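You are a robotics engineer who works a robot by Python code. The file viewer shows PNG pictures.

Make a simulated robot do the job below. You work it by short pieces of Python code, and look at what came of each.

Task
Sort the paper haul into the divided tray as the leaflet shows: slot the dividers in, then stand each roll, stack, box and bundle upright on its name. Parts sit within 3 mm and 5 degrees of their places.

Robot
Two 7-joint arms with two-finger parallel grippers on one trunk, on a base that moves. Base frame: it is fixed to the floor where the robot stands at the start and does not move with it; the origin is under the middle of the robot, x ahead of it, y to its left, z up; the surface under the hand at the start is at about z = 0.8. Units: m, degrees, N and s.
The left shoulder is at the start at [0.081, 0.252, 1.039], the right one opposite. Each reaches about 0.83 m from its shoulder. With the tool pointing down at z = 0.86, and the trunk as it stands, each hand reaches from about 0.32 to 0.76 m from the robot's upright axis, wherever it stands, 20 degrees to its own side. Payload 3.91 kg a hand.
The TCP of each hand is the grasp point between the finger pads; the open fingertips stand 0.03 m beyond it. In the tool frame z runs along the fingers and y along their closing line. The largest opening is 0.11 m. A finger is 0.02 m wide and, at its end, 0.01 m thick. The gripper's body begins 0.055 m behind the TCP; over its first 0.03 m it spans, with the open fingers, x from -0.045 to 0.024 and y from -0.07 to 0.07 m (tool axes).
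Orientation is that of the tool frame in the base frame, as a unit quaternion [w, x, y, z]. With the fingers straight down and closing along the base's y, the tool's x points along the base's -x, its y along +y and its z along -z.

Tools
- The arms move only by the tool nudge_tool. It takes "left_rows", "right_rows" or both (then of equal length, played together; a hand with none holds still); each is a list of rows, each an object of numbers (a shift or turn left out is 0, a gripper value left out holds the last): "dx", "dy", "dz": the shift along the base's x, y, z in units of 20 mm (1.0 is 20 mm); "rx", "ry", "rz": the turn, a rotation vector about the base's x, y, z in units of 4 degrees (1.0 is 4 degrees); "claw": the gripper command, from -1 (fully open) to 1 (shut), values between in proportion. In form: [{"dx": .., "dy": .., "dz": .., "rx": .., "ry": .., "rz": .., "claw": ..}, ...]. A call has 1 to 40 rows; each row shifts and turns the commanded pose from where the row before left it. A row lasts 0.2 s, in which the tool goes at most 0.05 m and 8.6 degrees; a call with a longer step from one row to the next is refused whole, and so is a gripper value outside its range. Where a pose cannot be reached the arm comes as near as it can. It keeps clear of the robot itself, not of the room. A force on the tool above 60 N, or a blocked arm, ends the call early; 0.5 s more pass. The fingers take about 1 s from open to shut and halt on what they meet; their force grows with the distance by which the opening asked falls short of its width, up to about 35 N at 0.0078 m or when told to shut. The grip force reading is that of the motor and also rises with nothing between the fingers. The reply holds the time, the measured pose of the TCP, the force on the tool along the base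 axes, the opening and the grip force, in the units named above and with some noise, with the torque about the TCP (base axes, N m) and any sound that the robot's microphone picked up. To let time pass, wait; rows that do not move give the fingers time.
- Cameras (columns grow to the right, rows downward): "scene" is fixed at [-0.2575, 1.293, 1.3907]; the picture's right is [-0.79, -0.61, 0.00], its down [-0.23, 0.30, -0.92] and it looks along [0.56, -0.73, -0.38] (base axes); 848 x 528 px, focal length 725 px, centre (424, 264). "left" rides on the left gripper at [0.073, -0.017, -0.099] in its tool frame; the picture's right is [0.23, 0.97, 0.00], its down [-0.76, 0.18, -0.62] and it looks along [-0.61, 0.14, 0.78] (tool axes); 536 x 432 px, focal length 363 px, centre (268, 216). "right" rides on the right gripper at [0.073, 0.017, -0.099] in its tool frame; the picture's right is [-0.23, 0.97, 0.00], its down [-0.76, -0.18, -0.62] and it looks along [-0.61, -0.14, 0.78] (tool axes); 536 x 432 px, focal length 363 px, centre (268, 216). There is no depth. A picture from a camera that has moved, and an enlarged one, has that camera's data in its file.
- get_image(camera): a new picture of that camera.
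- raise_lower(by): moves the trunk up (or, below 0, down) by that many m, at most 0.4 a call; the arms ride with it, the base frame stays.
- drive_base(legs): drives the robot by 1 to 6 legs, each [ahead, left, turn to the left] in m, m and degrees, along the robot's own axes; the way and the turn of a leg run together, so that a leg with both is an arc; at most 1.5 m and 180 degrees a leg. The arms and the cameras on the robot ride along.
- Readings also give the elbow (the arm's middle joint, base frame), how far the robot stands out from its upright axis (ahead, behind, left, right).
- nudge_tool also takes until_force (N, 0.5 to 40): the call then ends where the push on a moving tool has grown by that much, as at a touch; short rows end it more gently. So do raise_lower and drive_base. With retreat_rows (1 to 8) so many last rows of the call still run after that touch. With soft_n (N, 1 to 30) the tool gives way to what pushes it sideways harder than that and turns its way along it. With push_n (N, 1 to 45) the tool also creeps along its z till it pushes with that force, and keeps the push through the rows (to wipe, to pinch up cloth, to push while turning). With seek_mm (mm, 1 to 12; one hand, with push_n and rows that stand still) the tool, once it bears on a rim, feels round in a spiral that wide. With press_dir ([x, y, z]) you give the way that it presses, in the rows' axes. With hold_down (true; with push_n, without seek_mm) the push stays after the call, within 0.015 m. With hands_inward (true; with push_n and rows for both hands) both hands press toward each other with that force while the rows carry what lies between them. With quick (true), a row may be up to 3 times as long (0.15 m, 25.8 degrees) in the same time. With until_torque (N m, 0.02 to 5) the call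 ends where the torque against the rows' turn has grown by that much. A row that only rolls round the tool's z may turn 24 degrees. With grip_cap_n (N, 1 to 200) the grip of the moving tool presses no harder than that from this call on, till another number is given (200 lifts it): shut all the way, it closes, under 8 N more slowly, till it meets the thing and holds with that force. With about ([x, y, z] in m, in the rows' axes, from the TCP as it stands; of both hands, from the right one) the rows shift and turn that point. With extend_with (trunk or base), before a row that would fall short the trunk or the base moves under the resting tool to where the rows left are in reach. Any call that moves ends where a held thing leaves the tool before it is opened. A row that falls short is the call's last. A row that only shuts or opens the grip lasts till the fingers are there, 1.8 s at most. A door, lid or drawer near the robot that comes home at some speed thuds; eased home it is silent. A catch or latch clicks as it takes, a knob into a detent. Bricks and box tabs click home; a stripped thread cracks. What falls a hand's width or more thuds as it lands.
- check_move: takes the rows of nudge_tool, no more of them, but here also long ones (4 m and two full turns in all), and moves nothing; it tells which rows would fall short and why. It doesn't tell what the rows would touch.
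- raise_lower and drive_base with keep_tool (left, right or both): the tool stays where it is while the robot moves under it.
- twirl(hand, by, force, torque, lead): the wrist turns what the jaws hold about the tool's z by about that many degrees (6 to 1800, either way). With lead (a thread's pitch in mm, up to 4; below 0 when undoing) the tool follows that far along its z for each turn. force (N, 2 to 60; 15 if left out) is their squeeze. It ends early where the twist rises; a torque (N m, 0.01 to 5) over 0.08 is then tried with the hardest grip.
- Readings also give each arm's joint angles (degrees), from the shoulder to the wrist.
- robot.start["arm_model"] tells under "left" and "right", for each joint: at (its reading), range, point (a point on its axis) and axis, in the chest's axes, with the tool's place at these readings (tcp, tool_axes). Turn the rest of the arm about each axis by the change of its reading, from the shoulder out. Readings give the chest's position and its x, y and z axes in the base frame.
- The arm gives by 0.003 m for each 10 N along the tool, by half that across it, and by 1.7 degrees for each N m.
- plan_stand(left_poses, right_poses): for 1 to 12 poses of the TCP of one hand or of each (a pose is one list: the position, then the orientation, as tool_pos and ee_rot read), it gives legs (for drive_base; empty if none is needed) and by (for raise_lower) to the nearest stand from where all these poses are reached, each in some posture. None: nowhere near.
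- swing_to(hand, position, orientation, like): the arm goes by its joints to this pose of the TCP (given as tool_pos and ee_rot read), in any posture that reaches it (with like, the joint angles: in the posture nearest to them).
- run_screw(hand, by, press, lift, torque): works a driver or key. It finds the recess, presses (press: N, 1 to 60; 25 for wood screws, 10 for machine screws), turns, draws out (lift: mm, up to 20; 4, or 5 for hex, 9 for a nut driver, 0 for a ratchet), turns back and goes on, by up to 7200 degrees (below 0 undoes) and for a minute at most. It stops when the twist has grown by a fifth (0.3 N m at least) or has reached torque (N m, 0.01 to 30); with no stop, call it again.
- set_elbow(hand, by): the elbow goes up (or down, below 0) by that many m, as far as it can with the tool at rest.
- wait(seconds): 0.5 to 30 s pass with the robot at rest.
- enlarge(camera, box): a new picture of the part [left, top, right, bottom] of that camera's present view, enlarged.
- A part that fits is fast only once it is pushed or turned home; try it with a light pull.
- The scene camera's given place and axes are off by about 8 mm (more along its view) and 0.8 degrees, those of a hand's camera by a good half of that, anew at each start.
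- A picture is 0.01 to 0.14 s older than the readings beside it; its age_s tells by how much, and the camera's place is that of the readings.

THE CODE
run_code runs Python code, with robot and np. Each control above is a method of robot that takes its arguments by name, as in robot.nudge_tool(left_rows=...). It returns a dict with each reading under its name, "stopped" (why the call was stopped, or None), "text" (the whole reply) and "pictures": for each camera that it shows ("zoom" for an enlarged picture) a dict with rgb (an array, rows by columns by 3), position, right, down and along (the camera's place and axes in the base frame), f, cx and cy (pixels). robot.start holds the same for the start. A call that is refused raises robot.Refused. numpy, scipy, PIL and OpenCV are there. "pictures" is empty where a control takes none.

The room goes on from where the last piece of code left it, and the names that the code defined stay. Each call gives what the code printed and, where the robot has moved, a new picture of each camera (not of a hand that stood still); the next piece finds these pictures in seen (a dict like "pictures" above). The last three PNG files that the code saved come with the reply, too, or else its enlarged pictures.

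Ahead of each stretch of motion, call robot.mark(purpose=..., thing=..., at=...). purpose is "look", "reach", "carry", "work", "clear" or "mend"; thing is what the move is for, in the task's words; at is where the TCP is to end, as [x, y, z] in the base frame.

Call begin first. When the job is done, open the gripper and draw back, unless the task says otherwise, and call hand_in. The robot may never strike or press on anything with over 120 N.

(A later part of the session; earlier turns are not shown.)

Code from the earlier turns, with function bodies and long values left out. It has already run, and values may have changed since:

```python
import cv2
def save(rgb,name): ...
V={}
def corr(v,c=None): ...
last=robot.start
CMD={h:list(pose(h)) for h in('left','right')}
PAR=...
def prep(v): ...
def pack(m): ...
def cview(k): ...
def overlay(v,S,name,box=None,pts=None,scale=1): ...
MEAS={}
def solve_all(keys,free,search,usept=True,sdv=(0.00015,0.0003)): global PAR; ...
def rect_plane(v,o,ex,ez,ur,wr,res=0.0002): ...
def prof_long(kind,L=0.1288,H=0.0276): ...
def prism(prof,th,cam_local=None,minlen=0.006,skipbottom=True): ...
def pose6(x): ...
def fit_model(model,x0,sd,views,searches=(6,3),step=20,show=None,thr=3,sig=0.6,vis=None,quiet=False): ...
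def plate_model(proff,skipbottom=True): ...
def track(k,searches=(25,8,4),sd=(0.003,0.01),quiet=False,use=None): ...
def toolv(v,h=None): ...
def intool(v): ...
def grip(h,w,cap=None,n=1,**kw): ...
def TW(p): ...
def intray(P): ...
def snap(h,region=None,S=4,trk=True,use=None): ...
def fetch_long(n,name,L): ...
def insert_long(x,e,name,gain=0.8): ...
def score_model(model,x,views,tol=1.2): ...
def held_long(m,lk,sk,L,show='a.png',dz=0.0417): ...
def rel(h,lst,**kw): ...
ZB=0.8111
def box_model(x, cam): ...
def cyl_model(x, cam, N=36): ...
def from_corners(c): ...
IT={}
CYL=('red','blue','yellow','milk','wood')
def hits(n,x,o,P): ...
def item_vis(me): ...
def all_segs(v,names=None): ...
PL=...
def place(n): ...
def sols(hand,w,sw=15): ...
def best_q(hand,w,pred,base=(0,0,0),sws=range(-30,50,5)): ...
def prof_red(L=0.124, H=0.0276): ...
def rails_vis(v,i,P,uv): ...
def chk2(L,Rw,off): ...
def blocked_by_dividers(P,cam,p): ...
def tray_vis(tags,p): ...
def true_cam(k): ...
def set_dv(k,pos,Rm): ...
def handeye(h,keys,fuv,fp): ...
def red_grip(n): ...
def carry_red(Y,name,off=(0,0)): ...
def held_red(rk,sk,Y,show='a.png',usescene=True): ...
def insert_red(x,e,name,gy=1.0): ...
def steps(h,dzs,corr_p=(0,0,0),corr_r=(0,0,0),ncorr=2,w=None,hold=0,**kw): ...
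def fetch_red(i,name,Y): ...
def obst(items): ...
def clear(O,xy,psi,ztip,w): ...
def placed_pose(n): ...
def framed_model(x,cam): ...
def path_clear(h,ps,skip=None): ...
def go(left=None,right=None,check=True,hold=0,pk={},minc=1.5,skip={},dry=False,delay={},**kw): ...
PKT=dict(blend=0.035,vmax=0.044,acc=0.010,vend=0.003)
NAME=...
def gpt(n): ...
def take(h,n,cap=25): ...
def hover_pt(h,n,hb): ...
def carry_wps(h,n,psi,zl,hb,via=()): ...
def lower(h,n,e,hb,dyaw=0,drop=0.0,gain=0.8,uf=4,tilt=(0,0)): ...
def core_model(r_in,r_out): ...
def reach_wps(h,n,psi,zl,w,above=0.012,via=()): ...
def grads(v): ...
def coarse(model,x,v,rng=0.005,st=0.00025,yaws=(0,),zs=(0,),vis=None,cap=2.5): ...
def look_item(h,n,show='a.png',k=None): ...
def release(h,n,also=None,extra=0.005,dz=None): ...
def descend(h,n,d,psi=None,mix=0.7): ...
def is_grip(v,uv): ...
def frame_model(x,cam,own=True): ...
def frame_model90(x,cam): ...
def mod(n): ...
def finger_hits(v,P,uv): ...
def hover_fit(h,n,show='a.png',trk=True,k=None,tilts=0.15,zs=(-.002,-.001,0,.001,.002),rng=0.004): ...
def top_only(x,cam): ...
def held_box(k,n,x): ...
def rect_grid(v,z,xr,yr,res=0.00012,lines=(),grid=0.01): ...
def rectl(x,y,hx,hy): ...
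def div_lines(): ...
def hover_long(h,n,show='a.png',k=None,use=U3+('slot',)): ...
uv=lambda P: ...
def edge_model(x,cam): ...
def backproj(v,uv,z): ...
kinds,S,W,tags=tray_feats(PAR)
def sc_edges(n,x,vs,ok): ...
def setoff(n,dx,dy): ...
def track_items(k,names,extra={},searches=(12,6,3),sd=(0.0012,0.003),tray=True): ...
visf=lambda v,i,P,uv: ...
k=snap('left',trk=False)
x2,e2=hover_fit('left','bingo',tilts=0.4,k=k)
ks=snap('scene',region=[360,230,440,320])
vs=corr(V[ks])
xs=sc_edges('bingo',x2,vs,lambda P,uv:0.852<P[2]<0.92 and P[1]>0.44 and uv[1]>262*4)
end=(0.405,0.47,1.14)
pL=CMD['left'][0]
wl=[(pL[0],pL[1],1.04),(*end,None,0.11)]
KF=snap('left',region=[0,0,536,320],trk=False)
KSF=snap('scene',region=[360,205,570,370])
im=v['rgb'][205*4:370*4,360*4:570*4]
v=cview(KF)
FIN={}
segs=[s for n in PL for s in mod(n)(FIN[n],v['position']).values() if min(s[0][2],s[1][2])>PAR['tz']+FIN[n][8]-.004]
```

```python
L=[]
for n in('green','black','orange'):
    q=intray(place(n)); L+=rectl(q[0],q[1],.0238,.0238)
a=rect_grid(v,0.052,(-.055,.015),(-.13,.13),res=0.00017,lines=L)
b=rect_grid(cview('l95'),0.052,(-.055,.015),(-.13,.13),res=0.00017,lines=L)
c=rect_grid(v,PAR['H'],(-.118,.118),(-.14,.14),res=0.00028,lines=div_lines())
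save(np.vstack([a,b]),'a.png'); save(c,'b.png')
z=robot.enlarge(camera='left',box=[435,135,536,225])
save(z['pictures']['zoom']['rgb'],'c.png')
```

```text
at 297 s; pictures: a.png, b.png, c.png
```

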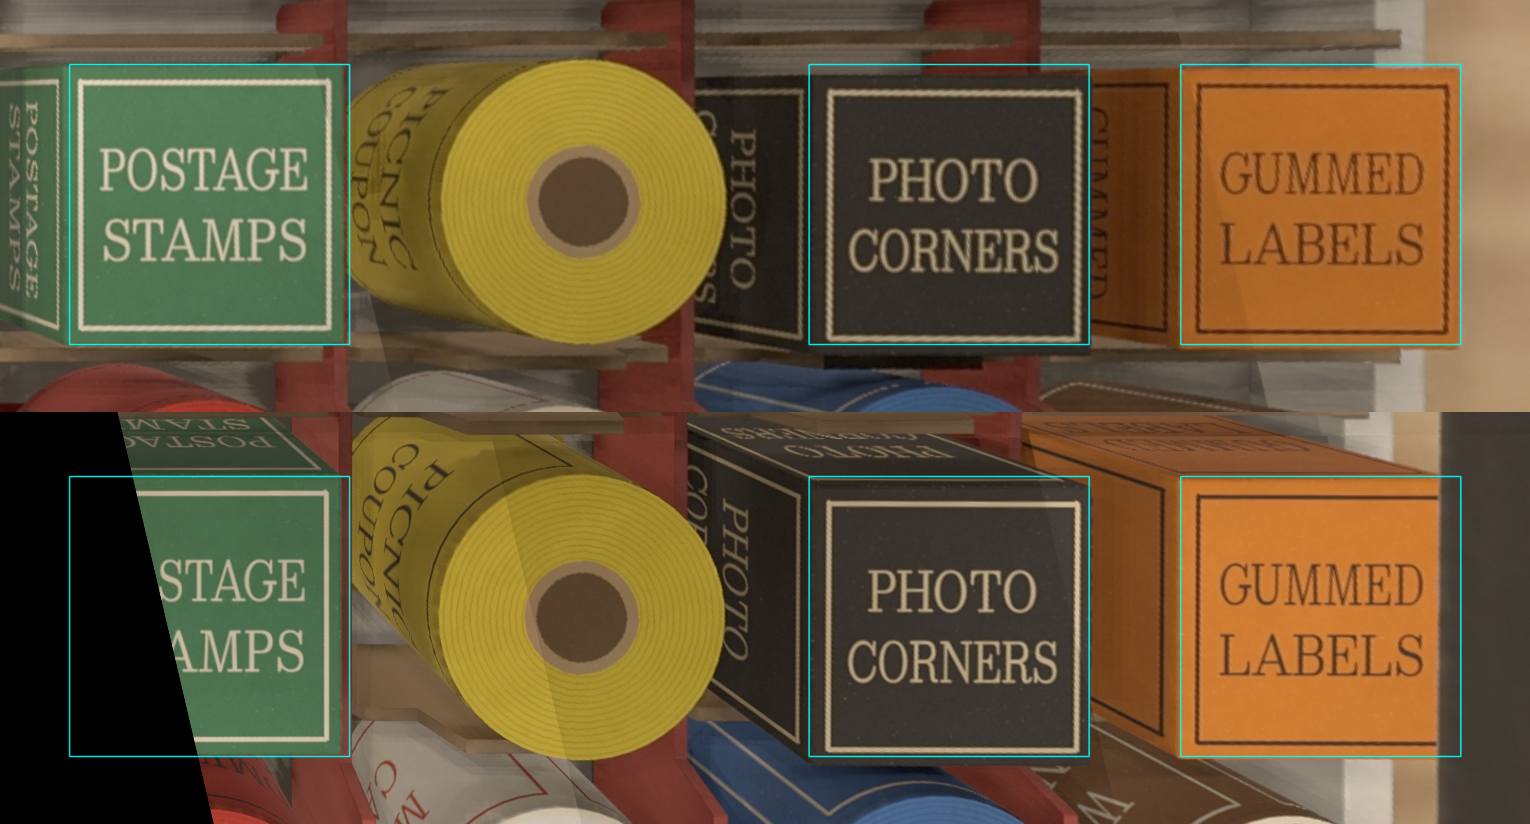

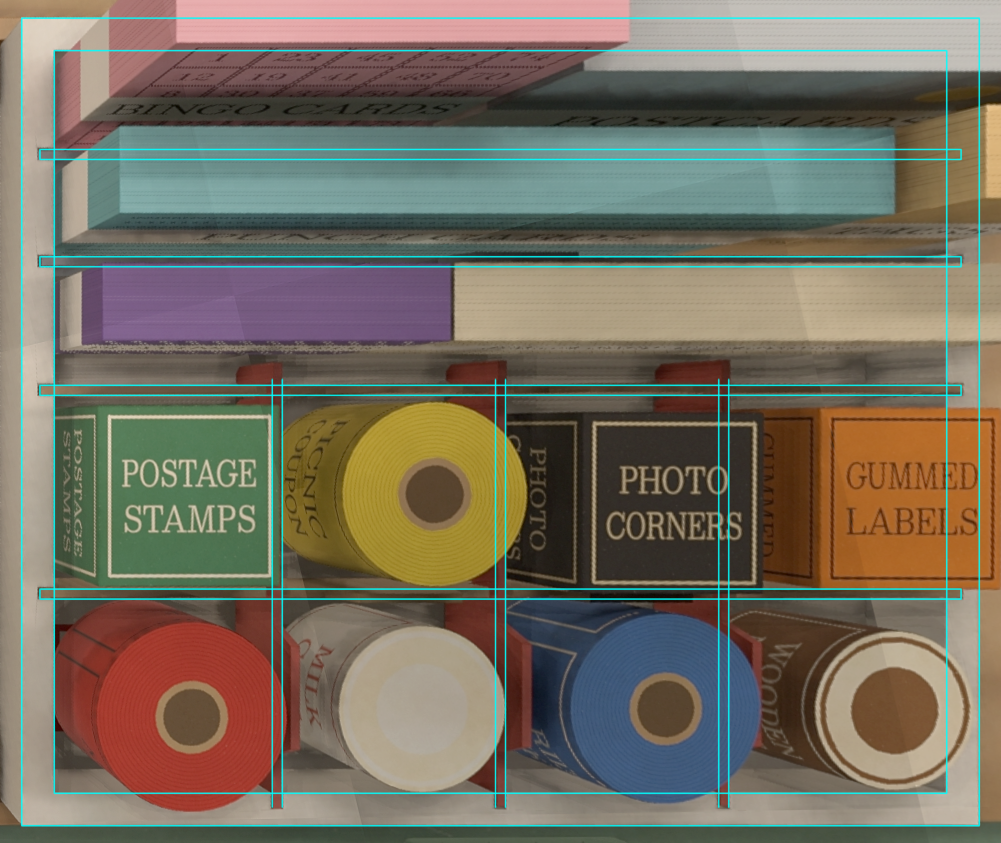

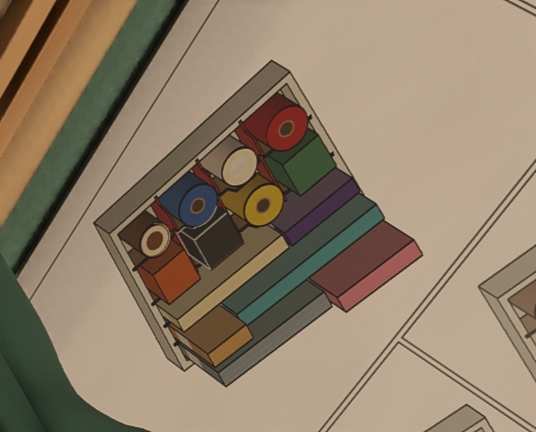

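```python
a=robot.start['pictures']['scene']['rgb']; b=robot.get_image(camera='scene')['pictures']['scene']['rgb']
save(np.vstack([a,b]),'a.png')
print(last['left_width'],last['right_width'],last['left_tool_pos'],last['right_tool_pos'],last['left_wrist_force'],last['right_wrist_force'])
```

```text
0.1082 0.1098 [0.4041, 0.4697, 1.1418] [0.4189, -0.0614, 1.0] [-0.2, 0.1, -0.1] [-0.1, -0.2, -0.4]
at 297 s; pictures: a.png
```

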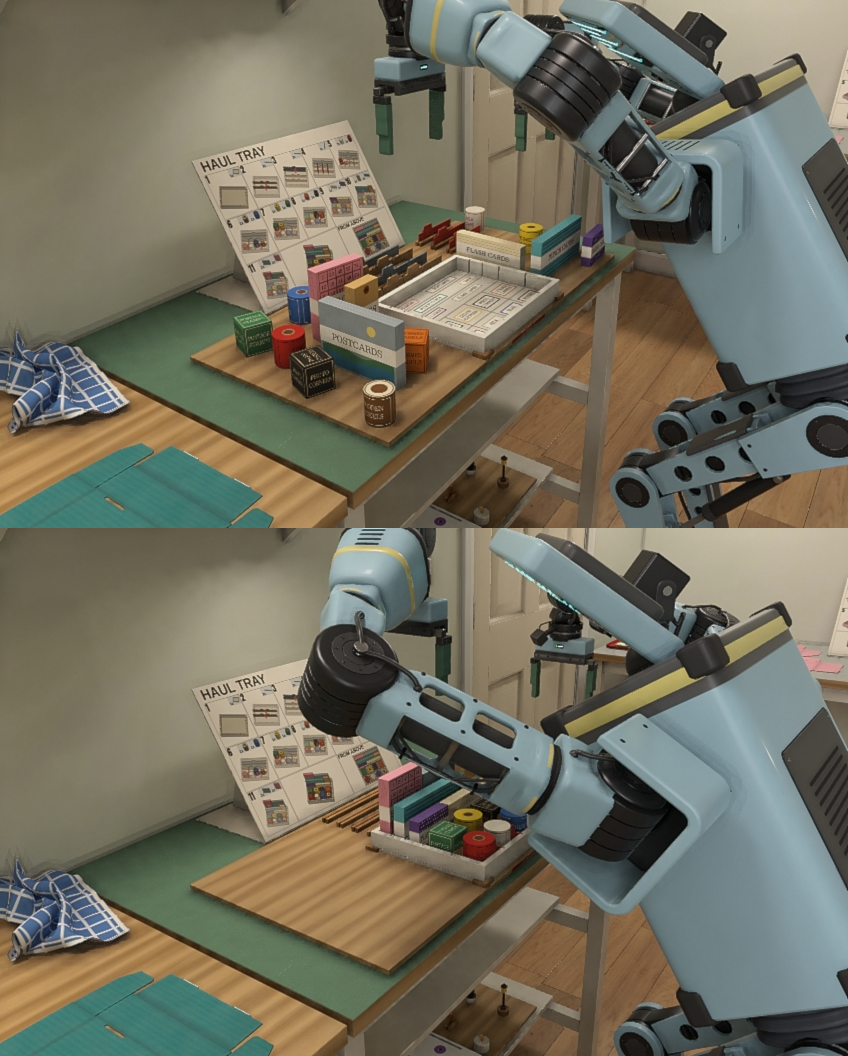

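Request:
hand_in()

```text
Handed in.
```

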